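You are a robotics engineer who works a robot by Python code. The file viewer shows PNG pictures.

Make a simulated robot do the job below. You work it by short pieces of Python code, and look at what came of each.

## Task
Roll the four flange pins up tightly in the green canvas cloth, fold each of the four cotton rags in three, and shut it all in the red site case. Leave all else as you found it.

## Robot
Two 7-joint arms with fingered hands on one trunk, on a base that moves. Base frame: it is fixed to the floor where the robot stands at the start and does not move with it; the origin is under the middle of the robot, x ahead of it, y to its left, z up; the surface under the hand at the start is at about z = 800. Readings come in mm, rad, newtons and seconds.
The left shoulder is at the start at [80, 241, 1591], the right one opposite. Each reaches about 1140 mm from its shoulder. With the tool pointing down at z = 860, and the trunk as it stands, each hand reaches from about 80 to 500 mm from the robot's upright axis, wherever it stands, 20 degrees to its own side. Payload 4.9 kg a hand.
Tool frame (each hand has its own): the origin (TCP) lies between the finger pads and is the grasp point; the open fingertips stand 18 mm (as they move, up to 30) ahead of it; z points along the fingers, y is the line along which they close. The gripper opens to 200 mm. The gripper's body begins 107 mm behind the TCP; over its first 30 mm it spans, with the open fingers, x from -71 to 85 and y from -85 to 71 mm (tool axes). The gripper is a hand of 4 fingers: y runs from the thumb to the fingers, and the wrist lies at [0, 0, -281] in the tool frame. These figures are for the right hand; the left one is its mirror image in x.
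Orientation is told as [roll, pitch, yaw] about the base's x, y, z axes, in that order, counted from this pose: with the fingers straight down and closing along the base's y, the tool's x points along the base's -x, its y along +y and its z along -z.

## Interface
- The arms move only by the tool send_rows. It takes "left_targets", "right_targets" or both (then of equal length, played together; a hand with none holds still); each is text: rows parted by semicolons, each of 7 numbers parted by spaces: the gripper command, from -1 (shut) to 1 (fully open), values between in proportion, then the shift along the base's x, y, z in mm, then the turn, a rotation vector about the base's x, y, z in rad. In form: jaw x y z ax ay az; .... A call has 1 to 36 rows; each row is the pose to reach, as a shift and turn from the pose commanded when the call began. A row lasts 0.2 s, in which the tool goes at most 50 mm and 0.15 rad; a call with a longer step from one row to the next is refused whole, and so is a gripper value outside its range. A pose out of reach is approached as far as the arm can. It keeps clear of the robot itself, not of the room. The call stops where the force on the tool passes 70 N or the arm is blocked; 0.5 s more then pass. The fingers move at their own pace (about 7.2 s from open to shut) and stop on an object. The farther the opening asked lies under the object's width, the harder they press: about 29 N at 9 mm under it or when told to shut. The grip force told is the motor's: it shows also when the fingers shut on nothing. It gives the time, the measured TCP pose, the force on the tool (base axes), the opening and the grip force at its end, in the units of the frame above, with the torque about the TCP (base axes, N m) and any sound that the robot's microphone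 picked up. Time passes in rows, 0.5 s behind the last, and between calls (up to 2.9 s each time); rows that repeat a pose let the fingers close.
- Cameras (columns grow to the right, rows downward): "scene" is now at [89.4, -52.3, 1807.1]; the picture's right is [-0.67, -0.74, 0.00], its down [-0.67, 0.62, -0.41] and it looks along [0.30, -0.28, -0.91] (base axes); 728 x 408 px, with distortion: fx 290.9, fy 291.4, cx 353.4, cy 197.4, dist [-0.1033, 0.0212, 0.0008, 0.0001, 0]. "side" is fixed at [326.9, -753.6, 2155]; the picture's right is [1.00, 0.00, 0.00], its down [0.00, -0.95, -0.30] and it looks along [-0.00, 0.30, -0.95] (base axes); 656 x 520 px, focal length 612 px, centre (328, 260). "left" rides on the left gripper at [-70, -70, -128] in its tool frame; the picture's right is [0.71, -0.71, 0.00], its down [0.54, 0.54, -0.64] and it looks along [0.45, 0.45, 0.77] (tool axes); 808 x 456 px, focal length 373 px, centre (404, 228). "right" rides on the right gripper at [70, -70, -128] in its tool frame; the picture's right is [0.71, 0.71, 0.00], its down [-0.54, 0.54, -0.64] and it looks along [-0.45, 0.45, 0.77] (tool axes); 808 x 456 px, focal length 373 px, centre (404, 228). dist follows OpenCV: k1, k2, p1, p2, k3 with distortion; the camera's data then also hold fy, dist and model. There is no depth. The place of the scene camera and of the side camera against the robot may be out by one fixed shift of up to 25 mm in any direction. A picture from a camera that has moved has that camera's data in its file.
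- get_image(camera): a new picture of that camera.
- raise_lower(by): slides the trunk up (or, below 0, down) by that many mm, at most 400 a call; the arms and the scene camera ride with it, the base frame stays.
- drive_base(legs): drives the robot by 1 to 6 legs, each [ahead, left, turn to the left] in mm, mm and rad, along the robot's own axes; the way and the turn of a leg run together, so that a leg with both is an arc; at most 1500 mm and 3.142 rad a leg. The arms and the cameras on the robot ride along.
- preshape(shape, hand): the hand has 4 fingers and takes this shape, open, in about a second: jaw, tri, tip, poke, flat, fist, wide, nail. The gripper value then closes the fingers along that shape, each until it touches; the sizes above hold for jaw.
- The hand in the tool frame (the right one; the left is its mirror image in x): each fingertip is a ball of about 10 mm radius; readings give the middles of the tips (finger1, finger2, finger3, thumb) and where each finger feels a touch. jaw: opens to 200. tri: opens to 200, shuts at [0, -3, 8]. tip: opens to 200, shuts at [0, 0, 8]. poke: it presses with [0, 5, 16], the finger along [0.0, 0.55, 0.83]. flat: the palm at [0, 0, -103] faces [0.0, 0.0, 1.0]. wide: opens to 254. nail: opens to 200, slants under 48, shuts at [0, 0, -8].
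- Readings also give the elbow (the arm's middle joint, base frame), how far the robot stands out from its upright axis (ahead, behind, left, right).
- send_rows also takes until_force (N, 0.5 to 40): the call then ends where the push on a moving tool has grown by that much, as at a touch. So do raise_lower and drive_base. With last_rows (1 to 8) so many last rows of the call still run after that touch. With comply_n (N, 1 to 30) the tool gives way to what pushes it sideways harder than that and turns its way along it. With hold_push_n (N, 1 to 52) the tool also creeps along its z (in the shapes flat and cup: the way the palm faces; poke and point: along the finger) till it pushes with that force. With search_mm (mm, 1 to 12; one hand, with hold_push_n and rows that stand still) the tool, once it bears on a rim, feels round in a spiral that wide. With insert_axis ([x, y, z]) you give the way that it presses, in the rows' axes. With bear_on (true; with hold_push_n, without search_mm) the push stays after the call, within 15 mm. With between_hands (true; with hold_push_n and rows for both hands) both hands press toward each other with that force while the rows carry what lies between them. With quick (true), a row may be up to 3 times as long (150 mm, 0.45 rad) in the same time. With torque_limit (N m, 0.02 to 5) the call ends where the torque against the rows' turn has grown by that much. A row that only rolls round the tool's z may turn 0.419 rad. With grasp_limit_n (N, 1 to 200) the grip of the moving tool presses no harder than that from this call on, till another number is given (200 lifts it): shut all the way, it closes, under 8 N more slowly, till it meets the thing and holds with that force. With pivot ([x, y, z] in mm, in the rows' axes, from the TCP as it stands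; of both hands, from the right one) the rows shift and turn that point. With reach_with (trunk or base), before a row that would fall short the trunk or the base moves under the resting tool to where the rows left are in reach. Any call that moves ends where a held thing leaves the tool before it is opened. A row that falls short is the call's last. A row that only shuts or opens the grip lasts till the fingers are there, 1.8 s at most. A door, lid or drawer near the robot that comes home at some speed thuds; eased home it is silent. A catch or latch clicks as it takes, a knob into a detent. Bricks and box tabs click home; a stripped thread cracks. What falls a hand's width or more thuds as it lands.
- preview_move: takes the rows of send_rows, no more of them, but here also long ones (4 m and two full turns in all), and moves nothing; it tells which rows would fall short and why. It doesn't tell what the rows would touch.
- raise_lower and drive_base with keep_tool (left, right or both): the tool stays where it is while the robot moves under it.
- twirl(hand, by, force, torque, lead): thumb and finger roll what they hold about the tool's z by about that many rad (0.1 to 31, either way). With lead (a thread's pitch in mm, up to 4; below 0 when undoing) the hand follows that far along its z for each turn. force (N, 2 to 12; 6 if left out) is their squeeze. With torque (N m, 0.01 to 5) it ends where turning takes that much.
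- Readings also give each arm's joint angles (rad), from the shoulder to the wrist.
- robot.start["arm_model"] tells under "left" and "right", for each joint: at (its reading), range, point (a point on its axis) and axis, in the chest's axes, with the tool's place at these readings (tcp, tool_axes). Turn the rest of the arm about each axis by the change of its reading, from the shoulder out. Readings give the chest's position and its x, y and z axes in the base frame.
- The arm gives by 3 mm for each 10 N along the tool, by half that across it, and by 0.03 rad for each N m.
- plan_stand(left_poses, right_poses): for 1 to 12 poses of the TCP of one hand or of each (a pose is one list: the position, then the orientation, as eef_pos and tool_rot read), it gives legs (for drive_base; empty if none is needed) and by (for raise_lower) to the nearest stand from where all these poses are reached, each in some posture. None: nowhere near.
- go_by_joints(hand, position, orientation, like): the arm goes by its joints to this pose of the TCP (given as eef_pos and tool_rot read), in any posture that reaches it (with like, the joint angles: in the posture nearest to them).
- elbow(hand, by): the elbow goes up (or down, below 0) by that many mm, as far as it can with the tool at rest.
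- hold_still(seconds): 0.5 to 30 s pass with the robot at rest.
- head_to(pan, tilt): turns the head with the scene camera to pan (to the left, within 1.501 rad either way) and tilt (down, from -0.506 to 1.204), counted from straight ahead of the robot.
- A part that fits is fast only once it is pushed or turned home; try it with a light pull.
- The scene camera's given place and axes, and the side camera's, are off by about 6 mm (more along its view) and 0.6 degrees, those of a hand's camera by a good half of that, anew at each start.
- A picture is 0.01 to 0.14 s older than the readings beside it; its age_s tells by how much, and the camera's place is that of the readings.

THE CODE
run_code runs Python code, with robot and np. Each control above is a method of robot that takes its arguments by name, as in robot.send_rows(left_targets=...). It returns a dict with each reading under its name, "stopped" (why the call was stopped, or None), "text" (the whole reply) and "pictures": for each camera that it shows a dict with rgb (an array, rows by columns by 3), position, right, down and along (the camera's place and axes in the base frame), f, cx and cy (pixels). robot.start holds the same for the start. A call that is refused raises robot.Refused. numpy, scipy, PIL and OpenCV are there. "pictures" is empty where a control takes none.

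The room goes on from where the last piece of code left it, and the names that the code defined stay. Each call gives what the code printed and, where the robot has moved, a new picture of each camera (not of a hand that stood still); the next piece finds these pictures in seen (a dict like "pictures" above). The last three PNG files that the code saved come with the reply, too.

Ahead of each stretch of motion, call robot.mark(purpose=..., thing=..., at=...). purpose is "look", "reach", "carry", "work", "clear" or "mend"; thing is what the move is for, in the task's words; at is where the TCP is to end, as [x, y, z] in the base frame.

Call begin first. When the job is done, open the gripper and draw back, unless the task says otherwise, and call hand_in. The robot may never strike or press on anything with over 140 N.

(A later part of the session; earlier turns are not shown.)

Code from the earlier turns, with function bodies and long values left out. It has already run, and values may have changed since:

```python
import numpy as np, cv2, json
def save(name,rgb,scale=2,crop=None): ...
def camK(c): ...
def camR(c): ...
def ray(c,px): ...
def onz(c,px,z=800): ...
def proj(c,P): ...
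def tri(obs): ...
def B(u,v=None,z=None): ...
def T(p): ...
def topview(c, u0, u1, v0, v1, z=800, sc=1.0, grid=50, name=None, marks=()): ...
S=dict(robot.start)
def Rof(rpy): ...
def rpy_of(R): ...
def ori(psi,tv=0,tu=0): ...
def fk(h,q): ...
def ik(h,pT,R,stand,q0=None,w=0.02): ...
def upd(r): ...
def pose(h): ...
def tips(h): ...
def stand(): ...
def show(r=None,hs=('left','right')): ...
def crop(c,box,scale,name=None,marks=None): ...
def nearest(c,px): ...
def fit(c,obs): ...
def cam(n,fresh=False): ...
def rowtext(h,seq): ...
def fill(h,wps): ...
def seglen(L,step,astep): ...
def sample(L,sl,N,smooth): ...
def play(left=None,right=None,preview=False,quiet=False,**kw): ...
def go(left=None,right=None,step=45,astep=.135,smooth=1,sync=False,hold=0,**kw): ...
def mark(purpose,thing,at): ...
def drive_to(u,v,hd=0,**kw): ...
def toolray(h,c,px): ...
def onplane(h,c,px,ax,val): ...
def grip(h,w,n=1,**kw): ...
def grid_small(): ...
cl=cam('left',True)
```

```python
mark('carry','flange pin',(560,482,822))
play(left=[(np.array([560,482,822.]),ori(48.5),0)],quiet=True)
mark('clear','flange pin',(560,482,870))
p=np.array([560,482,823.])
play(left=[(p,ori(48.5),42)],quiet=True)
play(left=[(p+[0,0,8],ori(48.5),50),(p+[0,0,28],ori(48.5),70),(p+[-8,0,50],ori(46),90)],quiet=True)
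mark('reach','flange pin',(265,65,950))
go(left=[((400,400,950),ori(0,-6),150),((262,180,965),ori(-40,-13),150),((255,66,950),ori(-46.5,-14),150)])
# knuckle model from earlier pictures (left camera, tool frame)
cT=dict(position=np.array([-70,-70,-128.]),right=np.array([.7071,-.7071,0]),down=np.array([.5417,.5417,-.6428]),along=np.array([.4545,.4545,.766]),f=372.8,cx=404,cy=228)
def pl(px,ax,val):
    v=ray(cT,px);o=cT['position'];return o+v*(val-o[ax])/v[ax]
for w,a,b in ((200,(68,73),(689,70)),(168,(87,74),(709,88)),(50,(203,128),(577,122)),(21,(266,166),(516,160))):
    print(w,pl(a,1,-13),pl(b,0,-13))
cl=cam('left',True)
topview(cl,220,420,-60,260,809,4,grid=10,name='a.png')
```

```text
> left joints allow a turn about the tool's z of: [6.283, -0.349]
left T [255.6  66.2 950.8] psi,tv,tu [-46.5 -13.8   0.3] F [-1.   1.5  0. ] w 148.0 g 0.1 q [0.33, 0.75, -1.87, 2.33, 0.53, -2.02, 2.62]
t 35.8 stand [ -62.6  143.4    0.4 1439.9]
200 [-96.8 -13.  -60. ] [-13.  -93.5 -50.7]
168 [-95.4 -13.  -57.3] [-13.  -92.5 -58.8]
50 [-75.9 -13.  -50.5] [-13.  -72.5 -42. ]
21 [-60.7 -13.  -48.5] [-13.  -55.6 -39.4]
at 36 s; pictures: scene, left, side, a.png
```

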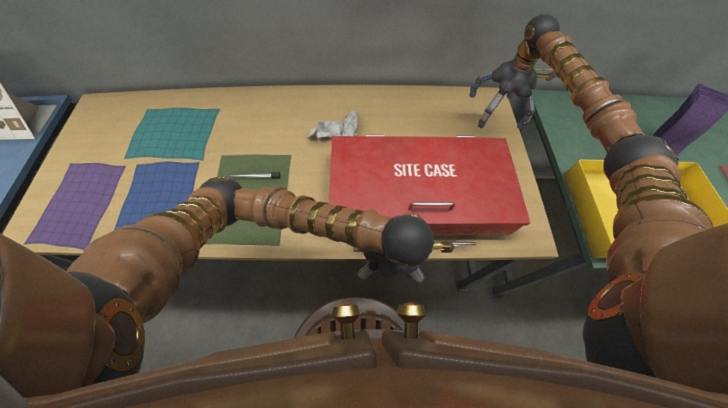

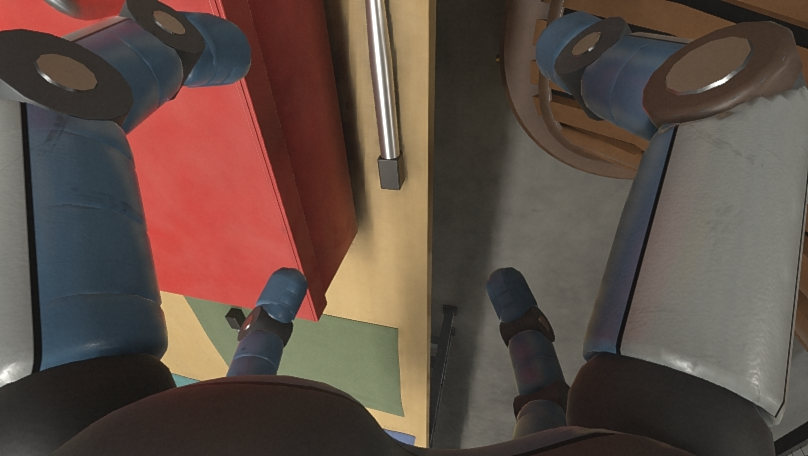

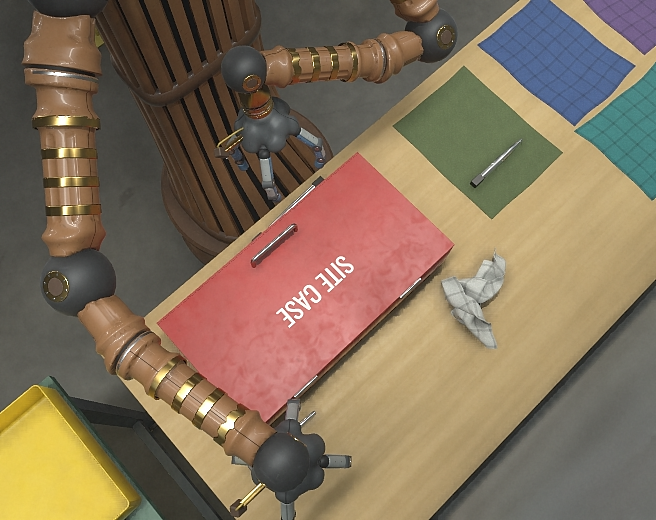

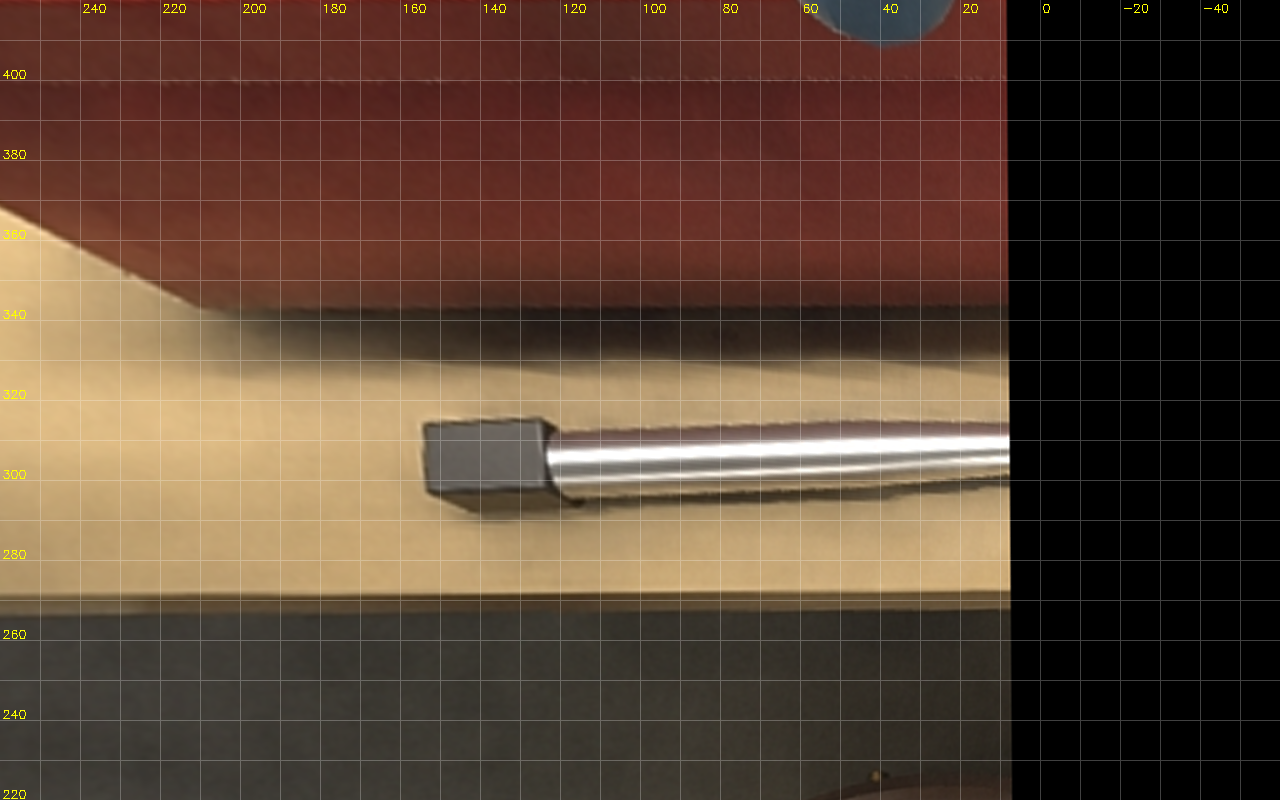

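```python
def tcp_for_side(R,w,mid,sign=1):
    "TCP (table) such that the mid of the two tips farthest along sign*u is at mid"
    r=w/2+10;tt=T(np.array([[r,0,8],[-r,0,8],[0,r,8],[0,-r,8]])@R.T)
    i=np.argsort(sign*tt[:,0])[2:];return np.array(mid,float)-tt[i].mean(0)
Rp=ori(-43.5,-14)
pa=tcp_for_side(Rp,110,(323,80,835));pb=tcp_for_side(Rp,110,(324,80,813))
print(pa,pb)
mark('reach','flange pin',pb)
go(left=[(tcp_for_side(Rp,120,(318,78,900)),Rp,110),(pa,Rp,110)],step=25)
go(left=[(pb,Rp,110)],step=6,smooth=0,until_force=6)
print(tips('left'))
```

```text
[276.5  78.8 831.6] [277.5  78.8 809.6]
  > left joints allow a turn about the tool's z of: [6.283, -1.047]
left T [276.6  78.  831.2] psi,tv,tu [-43.7 -14.3  -0.1] F [-0.8  0.8  0.4] w 109.6 g 0.1 q [0.47, 0.75, -2.1, 2.13, 0.39, -1.72, 2.62]
t 37.6 stand [ -62.5  143.3    0.4 1440.9]
  > left joints allow a turn about the tool's z of: [6.283, -1.047]
left T [277.6  78.6 809.6] psi,tv,tu [-43.2 -14.2   0.1] F [-1.   0.3  0.8] w 110.2 g 0.1 q [0.48, 0.74, -2.13, 2.08, 0.37, -1.68, 2.62]
t 38.9 stand [ -62.5  143.3    0.4 1440.9]
[[324.9  34.7 813.8]
 [322.  125.6 812.5]
 [234.3 122.4 789.9]
 [236.5  31.  790.7]]
at 39 s; pictures: scene, left, side
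```

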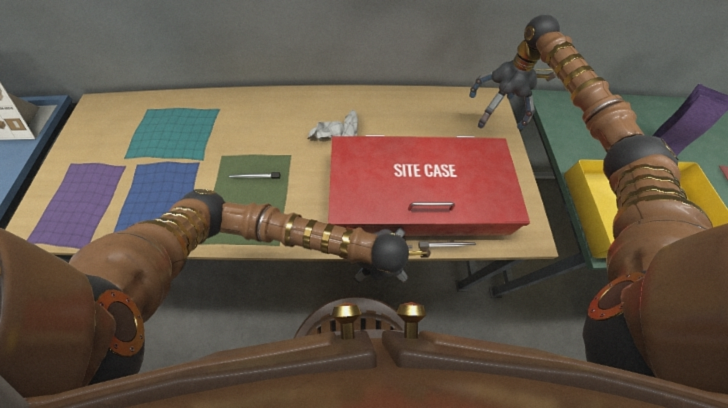

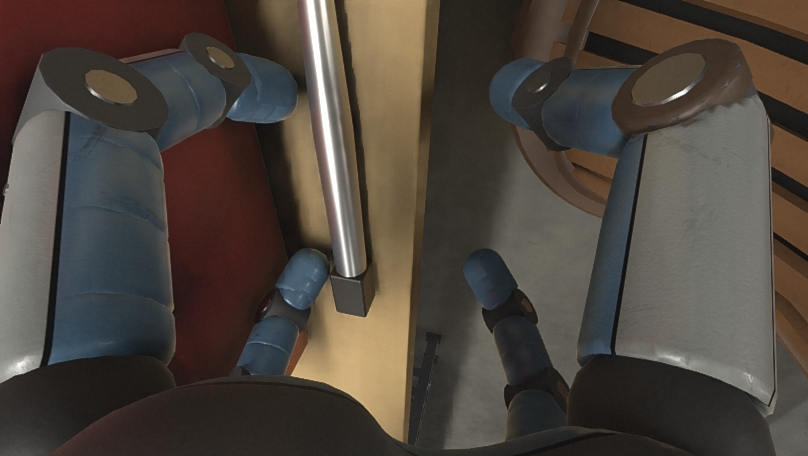

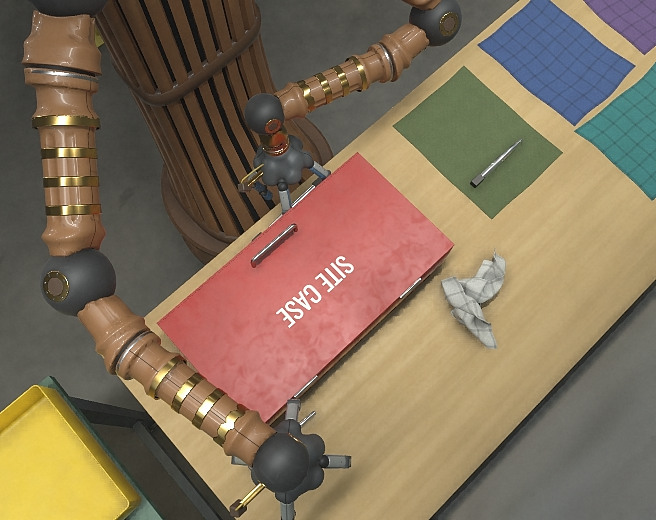

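```python
def scoop(h,psi,v,u0,u1,w0,th0,th1):
    seq=[];ws=np.r_[np.arange(w0-5.2,30,-5.2),28]
    for i,w in enumerate(ws):
        f=np.clip((w0-w)/(w0-72),0,1);uf=u0+(u1-u0)*f
        th=th0+(th1-th0)*np.clip((w0-10-w)/(w0-10-60),0,1)
        D=1.414*(w/2+10);un=uf-D*np.cos(np.radians(th))
        zf=812.5
        d=273-un-3
        if d<11: zf=max(zf,800.5+np.sqrt(11**2-max(d,0)**2)+D*np.sin(np.radians(th)))
        zf=min(zf,817.5)
        R=ori(psi,-th);seq.append((tcp_for_side(R,w,(uf,v,zf)),R,w))
    return seq
seq=scoop('left',-44.3,80,324,309,110,14,10)
for q in seq[::3]+seq[-1:]:print(q[0],q[2])
mark('reach','flange pin',seq[-1][0])
play(left=seq+[(seq[-1][0],seq[-1][1],0)],grasp_limit_n=20)
print(tips('left'))
```

```text
[277.2  79.5 809.6] 104.8
[276.4  79.5 811.7] 89.19999999999999
[275.6  79.6 813.8] 73.59999999999998
[280.5  79.7 815.6] 57.99999999999997
[285.9  79.7 821.5] 42.39999999999996
[290.9  79.8 822.3] 28.0
[290.9  79.8 822.3] 28.0
  > left_touch: [[-10.7, -0.4, 11.8], [0.6, 11.9, 12.1], [15.7, 3.5, 13.4], [-3.6, -16.8, 9.4]]
  > left joints allow a turn about the tool's z of: [6.283, -1.047]
left T [290.4  80.4 821.8] psi,tv,tu [-44.4  -9.7  -0.3] F [-2.3  0.5 -0.5] w 35.5 g 14.8 q [0.5, 0.76, -2.06, 2.09, 0.48, -1.67, 2.54]
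t 43.6 stand [ -62.5  143.3    0.4 1440. ]
[[305.   70.6 821.3]
 [303.   88.8 820.6]
 [274.1  92.4 814.7]
 [276.6  65.5 814.9]]
at 44 s; pictures: scene, left, side
```

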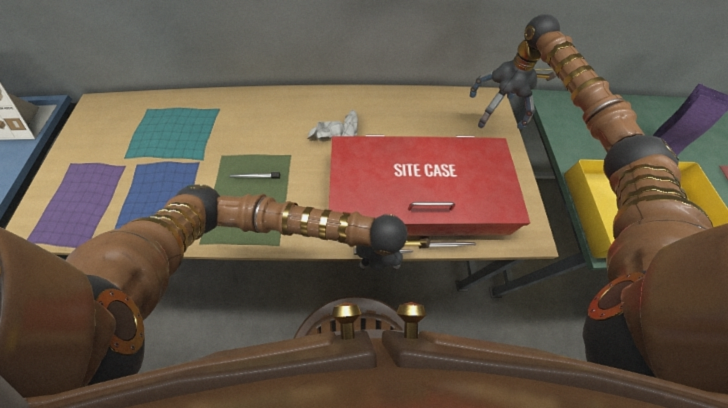

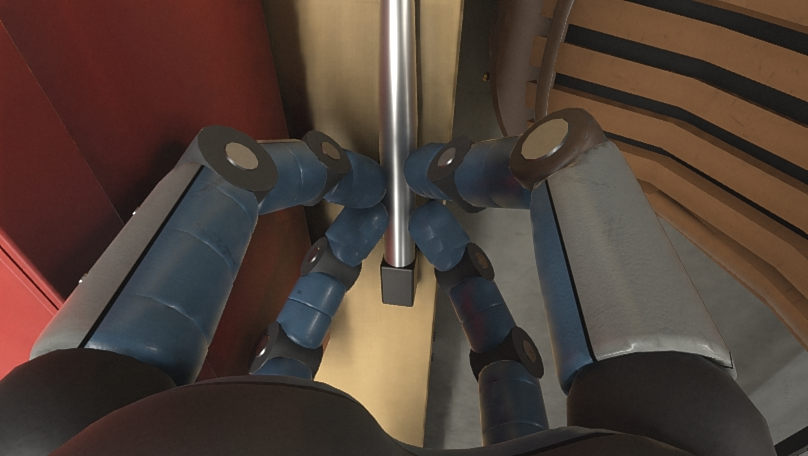

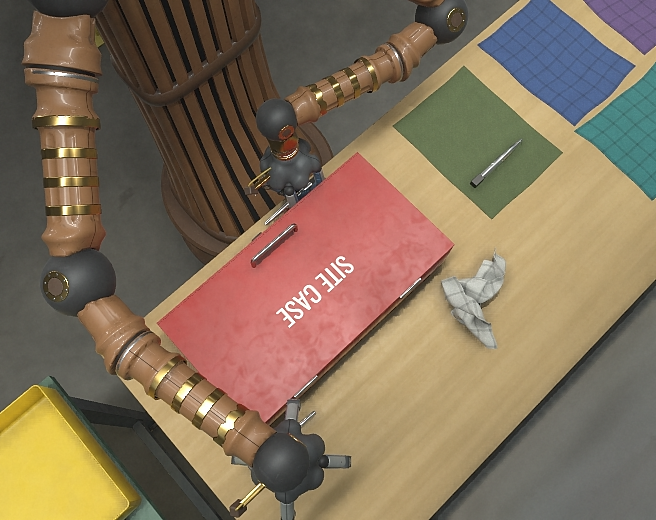

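```python
print(S['left_fingertips'])
mark('carry','flange pin',(542,518,835))
go(left=[((290.5,86,830),None,0),((290.5,110,835),None,0)],step=10)
print(S['left_fingertips'])
```

```text
[[-17.1, 3.0, 3.0], [-2.9, 14.6, 3.3], [20.7, -3.5, 4.2], [0.1, -21.0, 4.6]]
  > left_touch: [[-10.7, 0.3, 10.5], [-0.6, 8.9, 9.8], [15.2, 0.0, 12.6], [-5.8, -16.7, 12.8]]
  > left joints allow a turn about the tool's z of: [6.283, -1.047]
left T [290.9 109.4 835.8] psi,tv,tu [-44.4  -9.8  -0.2] F [-1.6  0.  -3. ] w 34.4 g 19.9 q [0.57, 0.81, -2.11, 2.16, 0.5, -1.67, 2.55]
t 45.2 stand [ -62.5  143.3    0.4 1440.8]
[[-14.1, 3.0, 2.8], [-2.8, 13.6, 2.0], [18.2, -4.5, 3.4], [-0.5, -18.0, 3.3]]
at 45 s; pictures: scene, left, side
```

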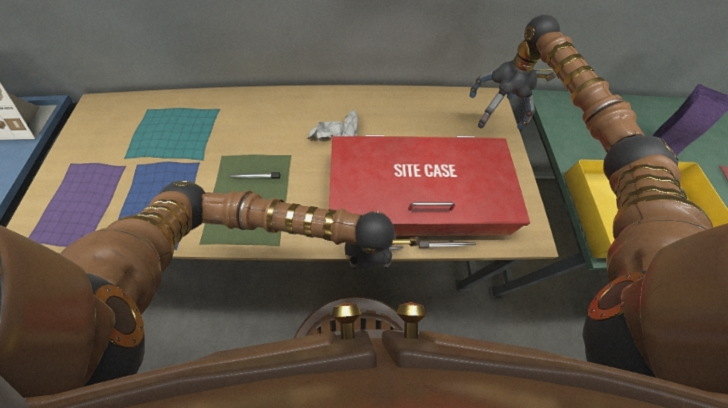

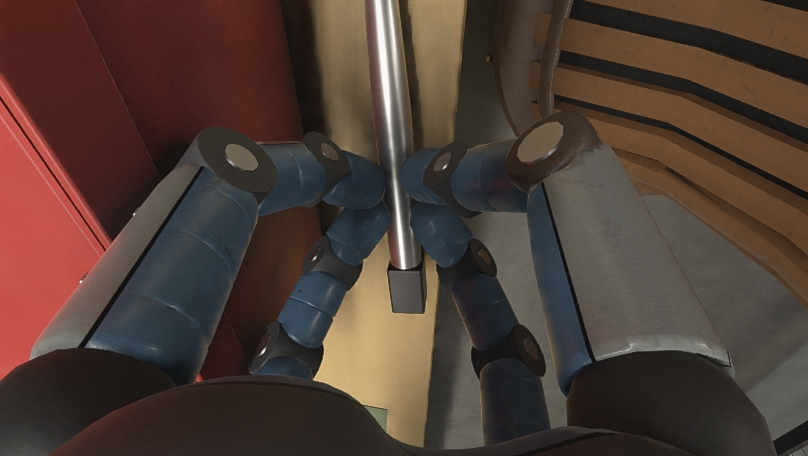

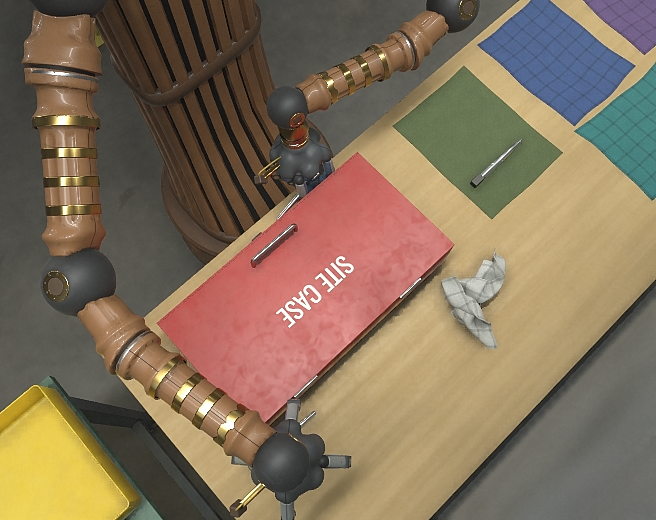

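```python
mark('carry','flange pin',(520,518,836))
go(left=[((292,200,834),None,0),((296,345,834),None,0),((380,470,836),ori(-45,-8),0),((505,518,838),ori(-47,-8),0)],step=35)
print(S['left_fingertips'])
cl=cam('left',True)
topview(cl,420,680,380,680,812,4,grid=10,name='a.png')
topview(cam('side',True),300,700,330,700,809,3,grid=10,name='b.png')
```

```text
> left_touch: [[-11.0, 0.7, 9.6], [-1.7, 9.3, 9.8], [14.8, -0.1, 12.0], [-5.0, -17.2, 12.8]]
  > left joints allow a turn about the tool's z of: [5.061, -2.269]
left T [505.1 518.6 837.2] psi,tv,tu [-47.2  -8.    0.2] F [-3.1  0.6 -2.1] w 34.4 g 19.9 q [1.1, 1.47, -2.28, 1.9, 1.03, -0.88, 1.8]
t 49.6 stand [ -62.5  143.3    0.4 1440.8]
[[-14.1, 3.0, 2.8], [-3.7, 12.7, 1.8], [17.3, -5.2, 3.0], [-0.5, -18.0, 3.3]]
at 50 s; pictures: scene, left, side, a.png, b.png
```

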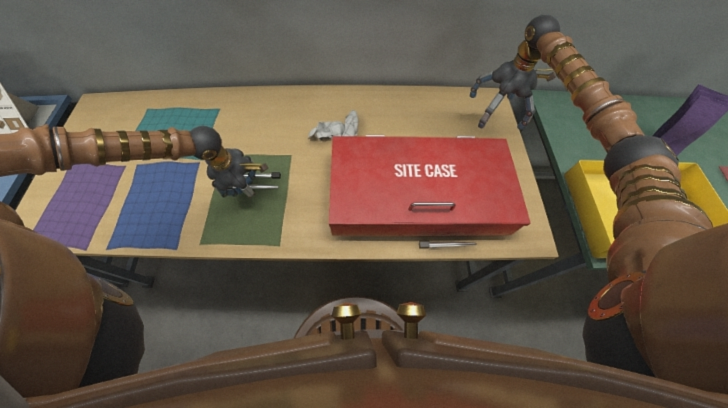

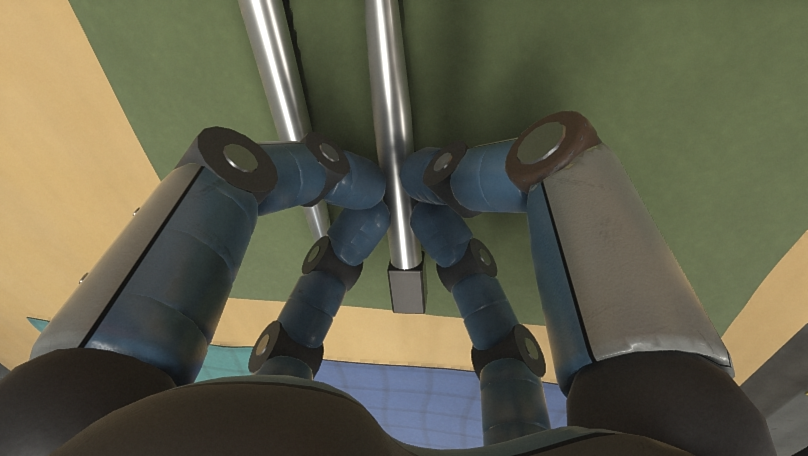

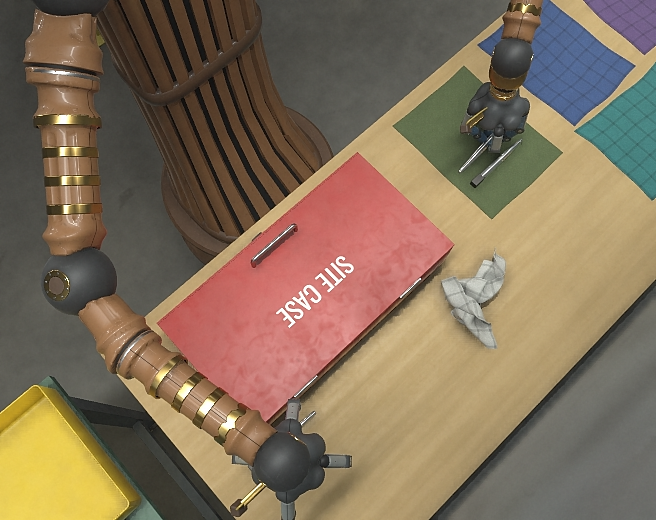

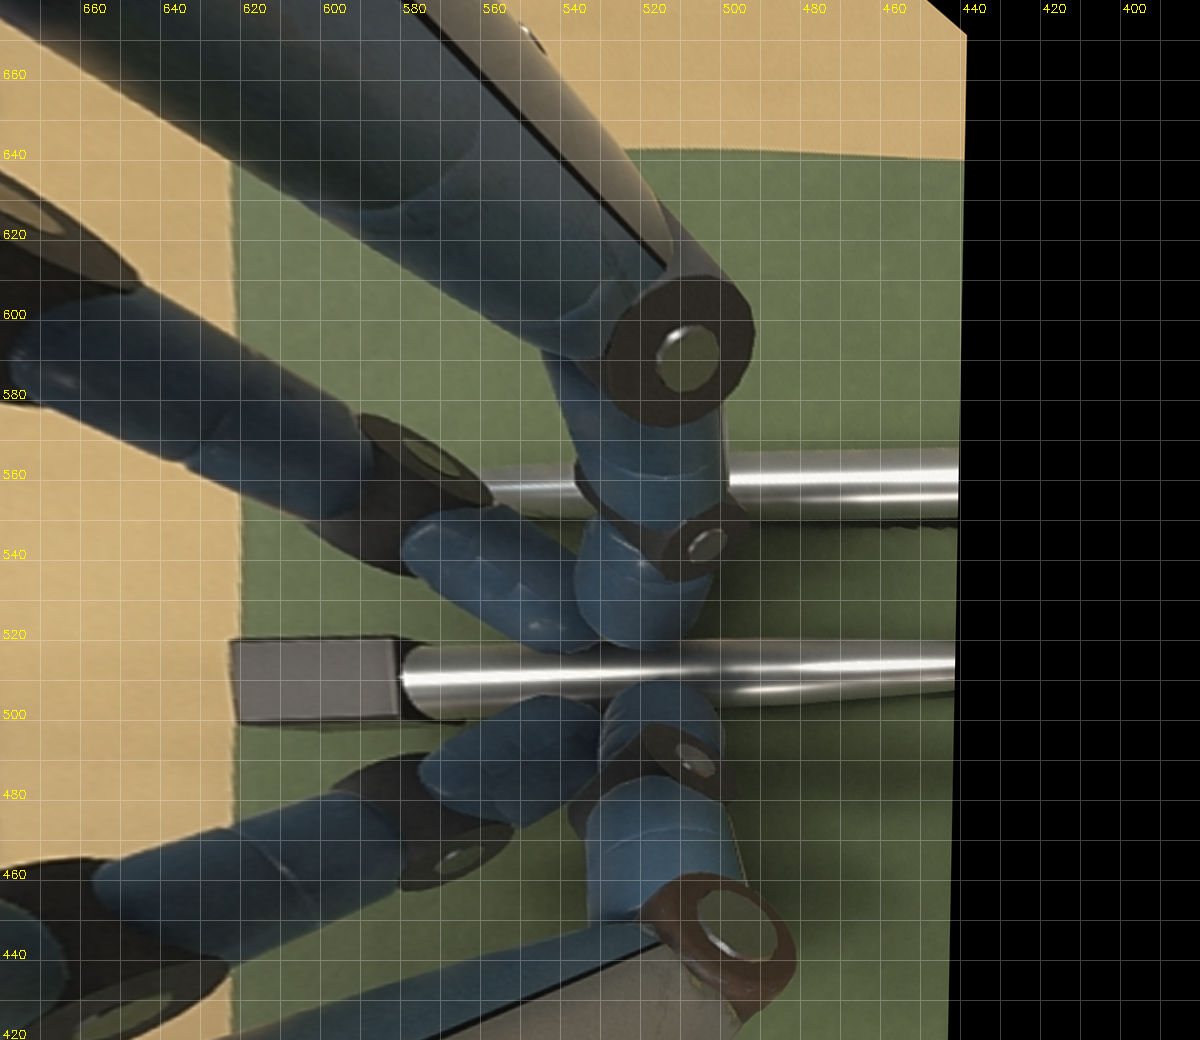

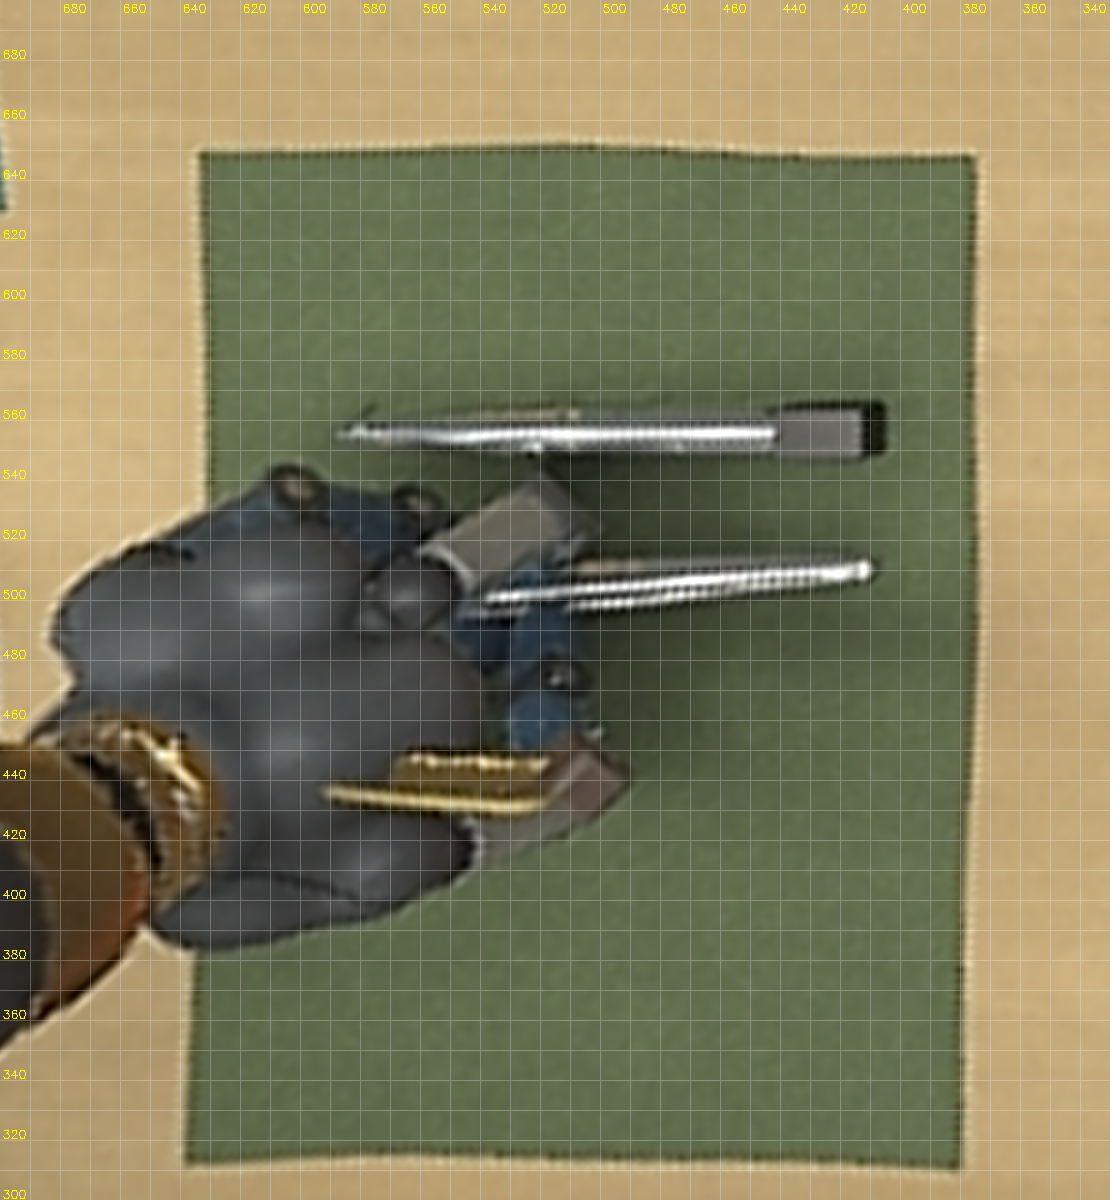

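```python
mark('carry','flange pin',(540,518,833))
go(left=[((540,517,837),ori(-50,-8),0),((540,517,832),None,0)],step=15,quiet=True)
mark('clear','flange pin',(540,517,880))
p=np.array([540,517,833.]);R=ori(-50,-8)
play(left=[(p,R,44)],quiet=True)
play(left=[(p+[-1,0,8],R,50),(p+[-4,0,28],R,70),(p+[-12,0,55],R,90)])
cl=cam('left',True)
topview(cl,420,680,380,680,812,4,grid=10,name='a.png')
cr=cam('right',True)
topview(cr,600,780,-440,-200,809,4,grid=10,name='b.png')
st=stand()
for h,p,o in [('left',(278,-110,810),(-44,-14)),('left',(291,-110,822),(-44,-10)),('left',(278,-110,810),(-134,-14)),('left',(260,-110,940),(-134,-10)),('right',(278,-110,810),(46,-14)),('right',(278,-110,810),(-44,-14)),('right',(260,-110,940),(-44,-10))]:
    q0=np.array(S[h+'_joint angles'])
    q,e,el=ik(h,p,ori(*o),st,q0);print(' ',h,p,o,round(e,1),np.round(q,2).tolist(),el)
```

```text
> left joints allow a turn about the tool's z of: [4.887, -2.269]
left T [527.  517.2 888.1] psi,tv,tu [-50.1  -8.    0. ] F [-0.9  0.5 -0.2] w 89.9 g 0.1 q [1.08, 1.55, -2.22, 1.93, 1.14, -0.9, 1.72]
t 53.3 stand [ -62.5  143.3    0.4 1440.7]
  left (278, -110, 810) (-44, -14) 0.0 [-0.26, 1.05, -1.91, 1.65, 0.79, -1.44, 2.91] [ 368.9  253.  1205.7]
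  left (291, -110, 822) (-44, -10) 0.0 [-0.25, 1.12, -1.93, 1.64, 0.92, -1.37, 2.88] [ 386.2  255.1 1233.1]
  left (278, -110, 810) (-134, -14) 0.0 [-0.35, 1.22, -2.06, 1.65, 0.94, -1.29, 1.48] [ 388.   214.7 1269.4]
  left (260, -110, 940) (-134, -10) 0.0 [-0.31, 1.43, -1.97, 1.86, 1.17, -1.35, 1.51] [ 419.   218.3 1361.9]
  right (278, -110, 810) (46, -14) 21.7 [1.66, 1.0, -2.52, 2.34, 0.34, -1.35, -1.29] [  11.4 -454.1 1173. ]
  right (278, -110, 810) (-44, -14) 21.7 [1.66, 1.0, -2.52, 2.34, 0.34, -1.35, 0.28] [  11.6 -454.1 1173. ]
  right (260, -110, 940) (-44, -10) 55.0 [1.82, 0.84, -2.3, 2.52, 0.54, -1.75, 0.04] [ -29.3 -408.7 1124. ]
at 53 s; pictures: scene, left, side, a.png, b.png
```

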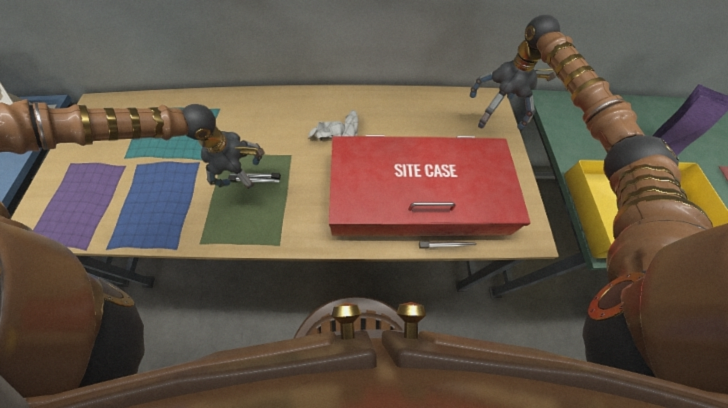

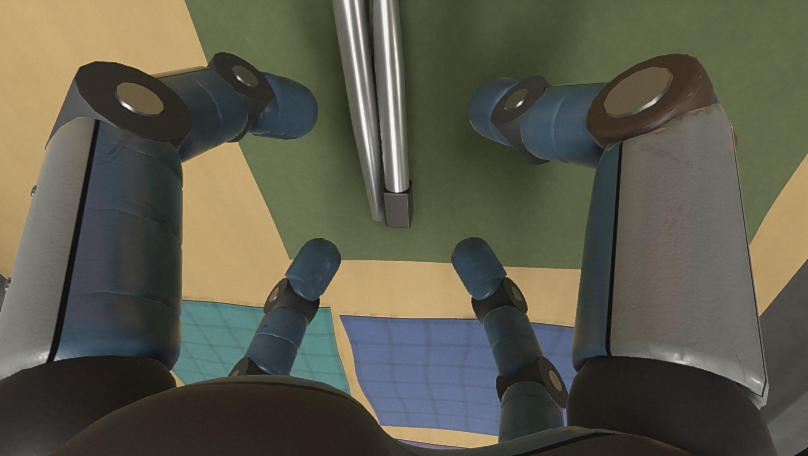

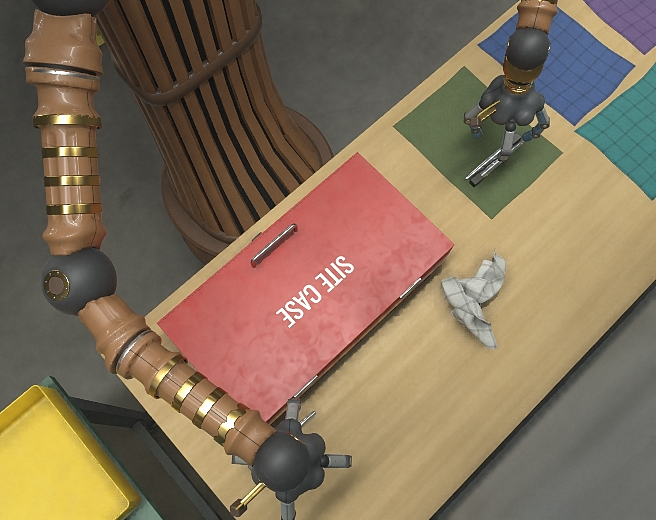

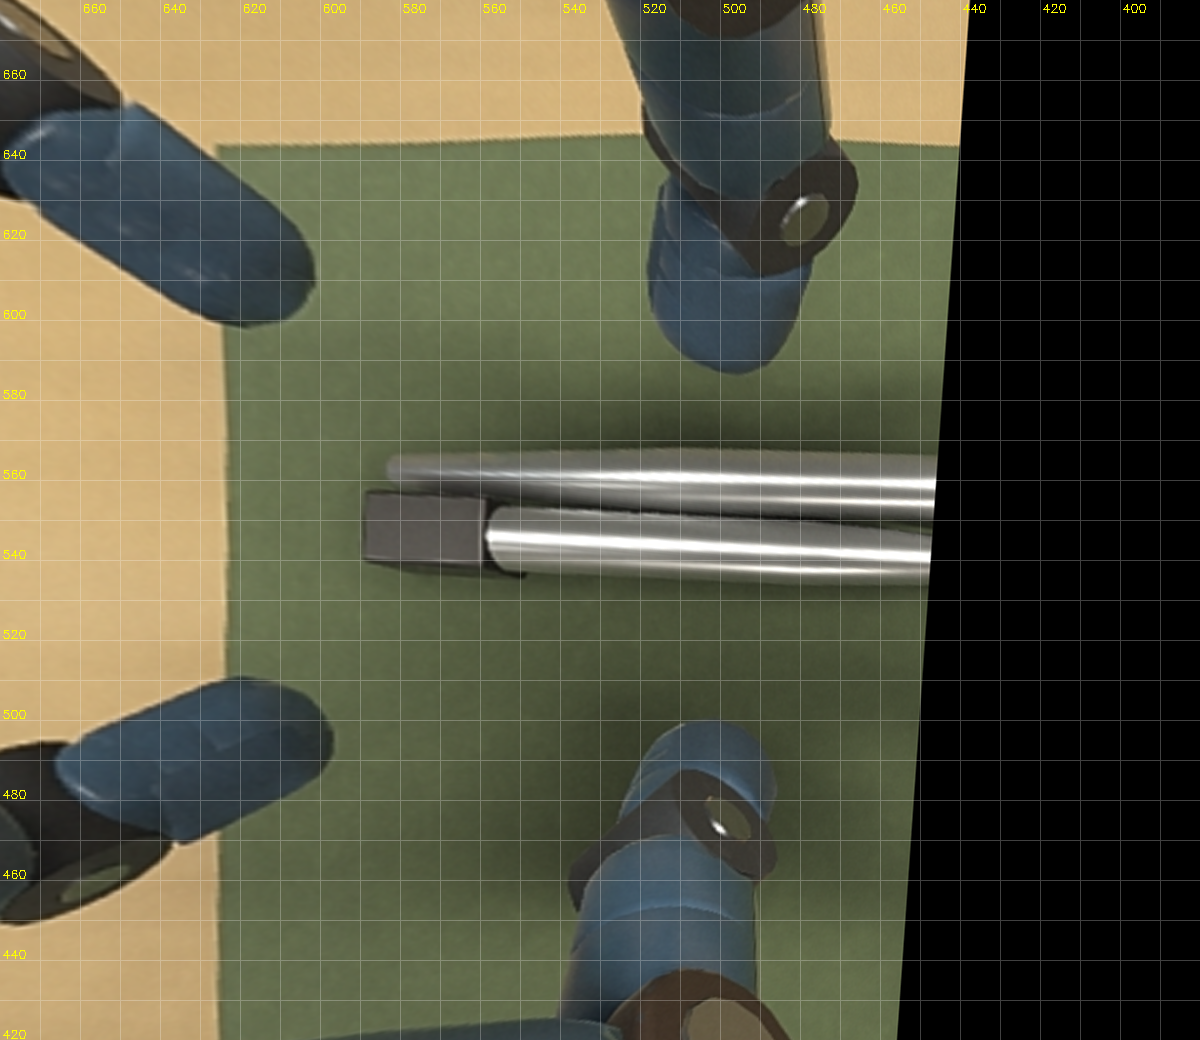

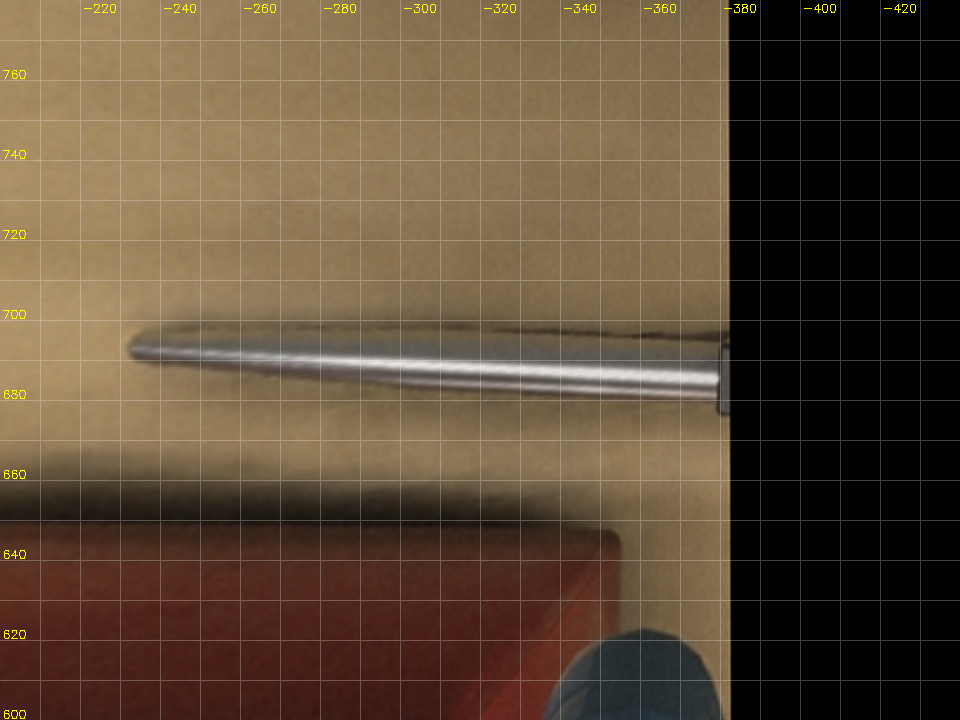

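```python
mark('reach','flange pin',(255,-133,935))
go(left=[((400,380,965),ori(-47,-10),110),((262,150,975),ori(-45,-14),110),((258,-125,955),ori(-44,-18),110),((262,-133,925),ori(-44,-20),110)],
   right=[((737,-325,900),ori(43),170),((734,-325,840),ori(43),170),((734,-325,832),ori(43),170)])
cl=cam('left',True)
topview(cl,240,400,-260,20,809,4,grid=10,name='a.png')
print(tips('right'))
```

```text
> left joints allow a turn about the tool's z of: [6.283, -0.524]
  > right joints allow a turn about the tool's z of: [5.411, -0.698]
left T [ 262.5 -132.7  925.2] psi,tv,tu [-44.1 -19.8  -0.2] F [-1.6  0.3 -0.2] w 109.6 g 0.0 q [-0.31, 1.03, -1.71, 1.84, 0.71, -1.78, 2.94]
right T [ 734.2 -326.1  831.5] psi,tv,tu [42.8  0.1  0.1] F [-0.4  0.6  0.4] w 168.2 g 0.0 q [0.77, 1.02, -1.34, 0.88, 1.0, -1.38, -2.21]
t 58.2 stand [ -62.5  143.3    0.4 1441.4]
[[ 665.3 -389.8  822.6]
 [ 670.3 -256.6  823.4]
 [ 804.3 -261.7  823.5]
 [ 799.3 -395.5  822.8]]
at 58 s; pictures: scene, right, left, side, a.png
```

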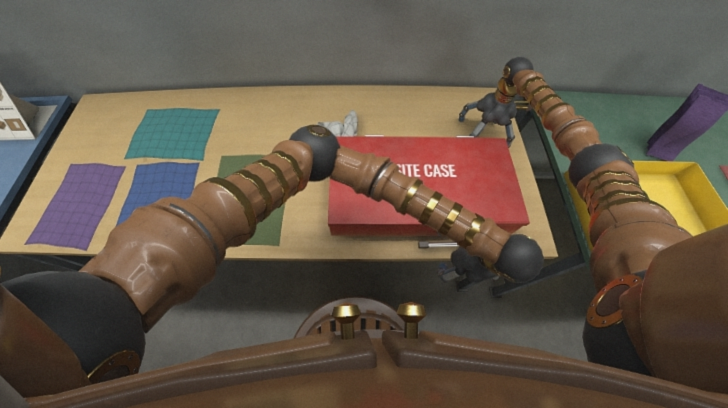

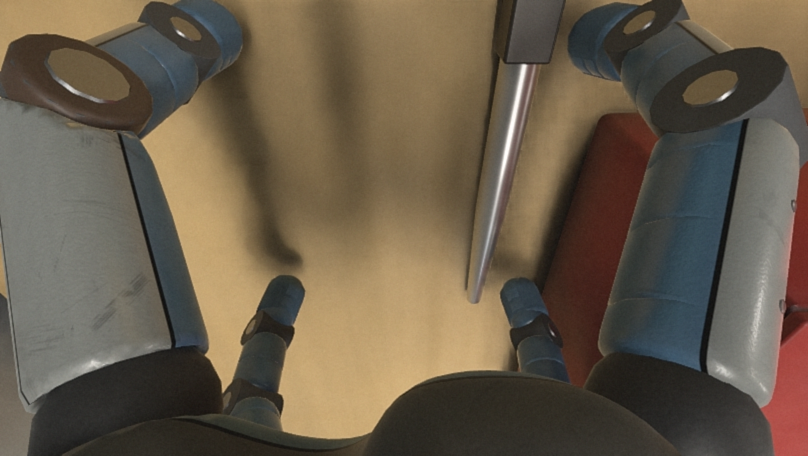

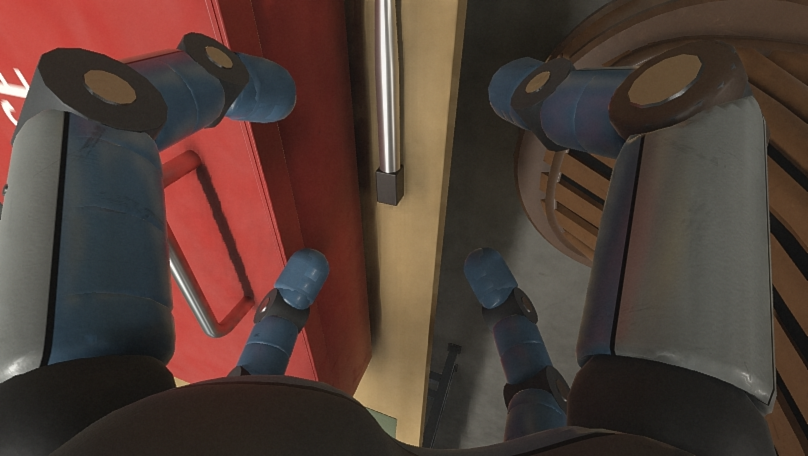

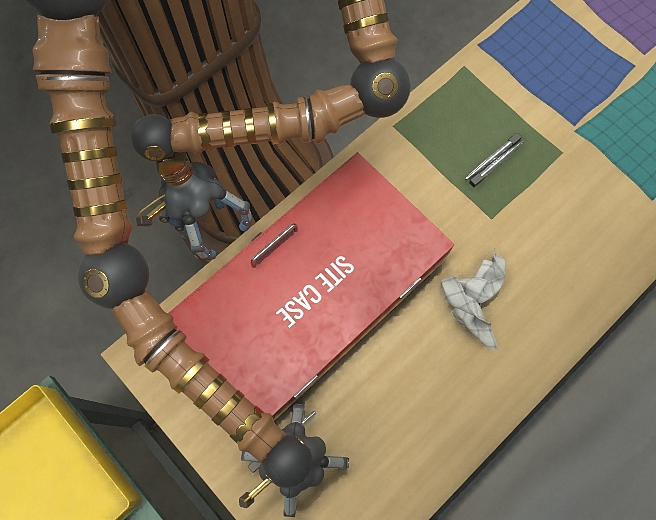

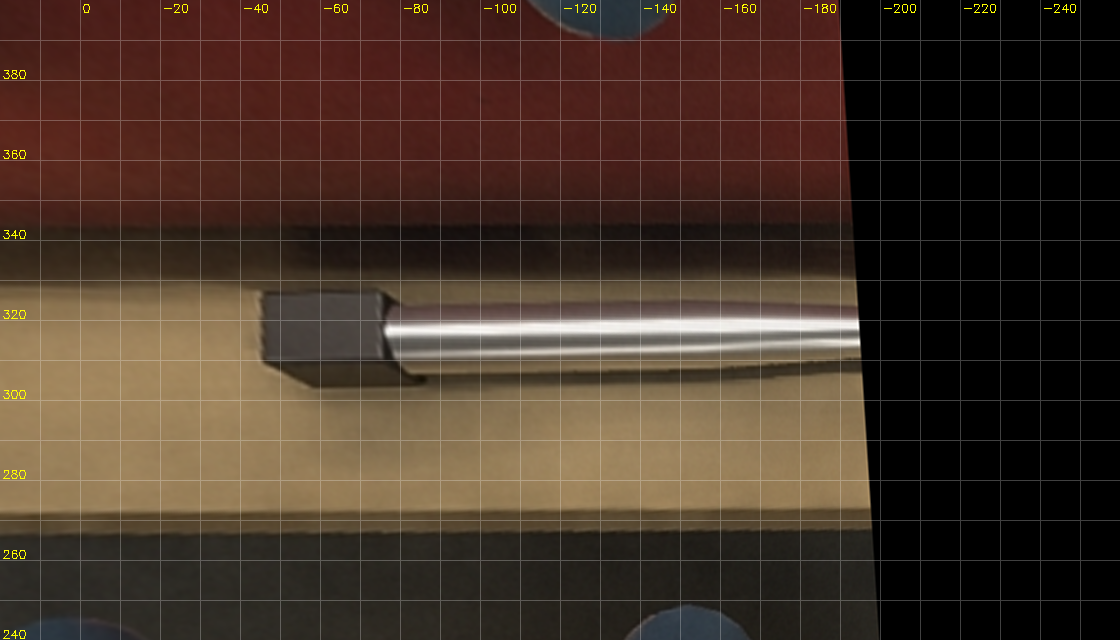

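```python
Rp=ori(-44,-20)
pa=tcp_for_side(Rp,110,(331,-133,838));pb=tcp_for_side(Rp,110,(333.5,-133,813))
mark('reach','flange pin',pb)
go(left=[(tcp_for_side(Rp,110,(322,-133,890)),Rp,110),(pa,Rp,110)],right=[((734,-325,823),None,170)],step=25,quiet=True)
r=go(left=[(pb,Rp,110)],right=[((734,-325,820.5),None,170)],step=6,smooth=0,until_force=8)
print(tips('left'),tips('right'))
```

```text
> left_touch: [[-87.0, 6.2, -9.6], [-6.1, 88.7, -9.3], -, -]
  > left joints allow a turn about the tool's z of: [6.283, -0.698]
  > right joints allow a turn about the tool's z of: [5.585, -0.698]
left T [ 285.9 -133.5  805.6] psi,tv,tu [-44.3 -20.5  -0.4] F [-10.6  -0.3   1.7] w 109.0 g 0.0 q [-0.27, 0.82, -1.72, 1.62, 0.48, -1.63, 2.77]
right T [ 734.3 -324.   820.2] psi,tv,tu [42.8  0.1  0.1] F [-0.2  0.2 -1.2] w 168.2 g 0.1 q [0.75, 1.01, -1.34, 0.84, 1.0, -1.36, -2.22]
t 61.4 stand [ -62.7  143.3    0.4 1440. ]
[[ 331.  -178.6  813.6]
 [ 329.6  -87.   813.5]
 [ 245.5  -88.7  781.7]
 [ 245.9 -180.4  783.2]] [[ 665.4 -387.8  811.3]
 [ 670.4 -254.5  812.1]
 [ 804.5 -259.6  812.2]
 [ 799.4 -393.4  811.5]]
at 61 s; pictures: scene, right, left, side
```

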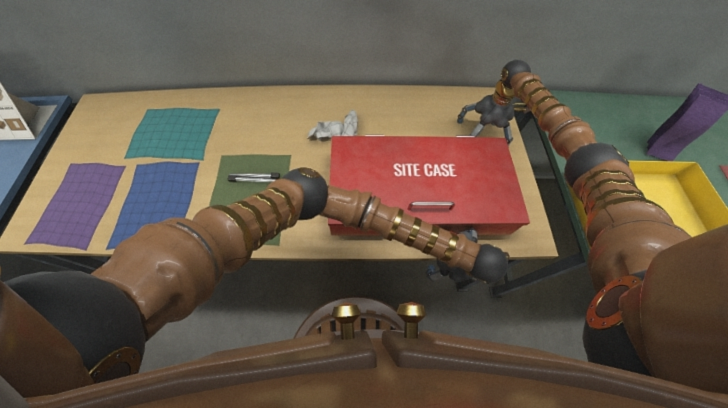

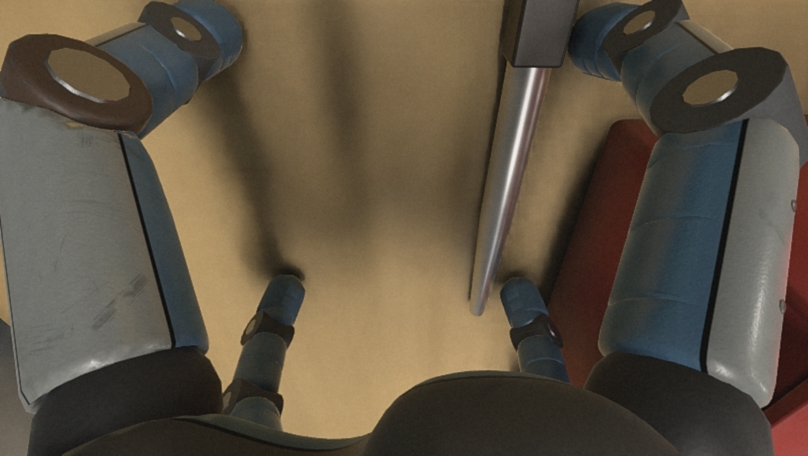

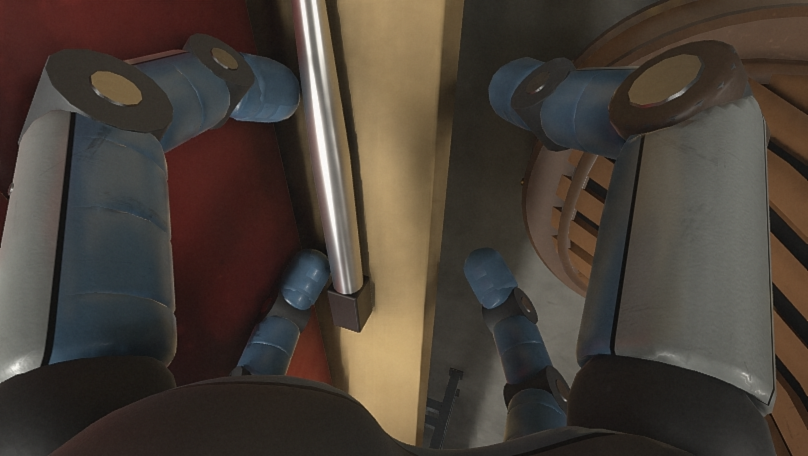

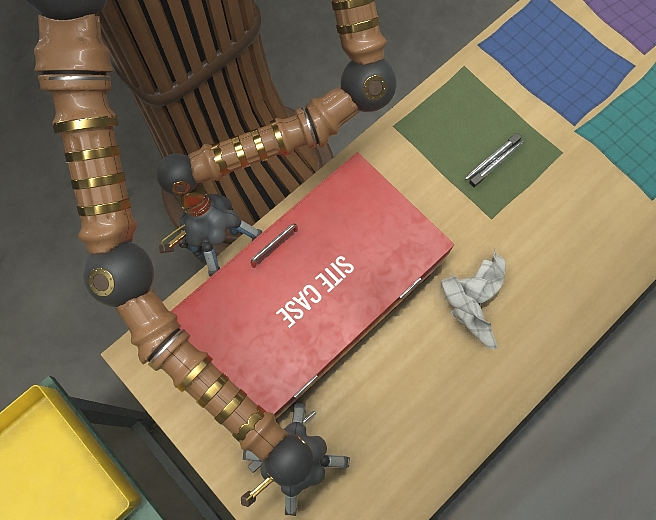

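```python
L=[];ws=np.r_[np.arange(110-5.2,30,-5.2),28]
for i,w in enumerate(ws):
    f=np.clip((113-w)/(113-62),0,1);uf=328+(304.5-328)*f
    th=20+(8-20)*np.clip((100-w)/(100-52),0,1);v=-133+12*np.clip((110-w)/50,0,1)
    zf=812.5+2.5*np.clip((55-w)/15,0,1)
    R=ori(-44.5,-th);L.append((tcp_for_side(R,w,(uf,v,zf)),R,w))
Rr=[]
wr=np.r_[np.arange(170-5.4,30,-5.4),28]
for w in wr:
    f=(170-w)/142;Rr.append((np.array([734-16*f,-325-14*f,820.]),ori(43.5),w))
n=len(Rr)-len(L)
L=L+[(L[-1][0],L[-1][1],0)]*(n+2);Rr=Rr+[(Rr[-1][0],Rr[-1][1],0)]*2
mark('reach','flange pin',L[-1][0])
play(left=L,right=Rr,grasp_limit_n=20)
print(S['left_fingertips'],S['right_fingertips'])
```

```text
> left_mean force: [-10.01, 6.17, 0.02]
  > left_touch: [[-11.1, -3.2, 8.5], [2.2, 11.2, 9.1], [14.3, 1.4, 10.4], [-6.4, -26.3, 15.2]]
  > right_mean force: [1.31, -0.39, 1.83]
  > right_touch: [[15.7, -4.0, 10.4], -, [-16.1, 4.0, 9.7], [6.8, -17.1, 9.5]]
  > left joints allow a turn about the tool's z of: [6.109, -0.873]
  > right joints allow a turn about the tool's z of: [5.585, -0.698]
left T [ 283.6 -122.1  818.1] psi,tv,tu [-44.7  -7.1   0.1] F [-11.2  -3.    0. ] w 43.3 g 20.2 q [-0.19, 0.81, -1.63, 1.63, 0.68, -1.6, 2.62]
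right T [ 718.2 -339.6  820.9] psi,tv,tu [43.6 -0.3  0. ] F [1.3 0.5 2.3] w 34.2 g 5.4 q [0.82, 0.99, -1.35, 0.92, 0.98, -1.38, -2.22]
t 69.4 stand [ -62.5  143.3    0.4 1441. ]
[[-16.1, 2.8, -0.8], [-2.7, 15.7, -0.1], [19.6, -2.7, 0.8], [0.2, -26.4, 5.8]] [[21.5, 0.7, 4.8], [-0.2, 21.4, 4.3], [-19.5, -0.6, 4.7], [0.5, -22.7, 6.1]]
at 69 s; pictures: scene, right, left, side
```

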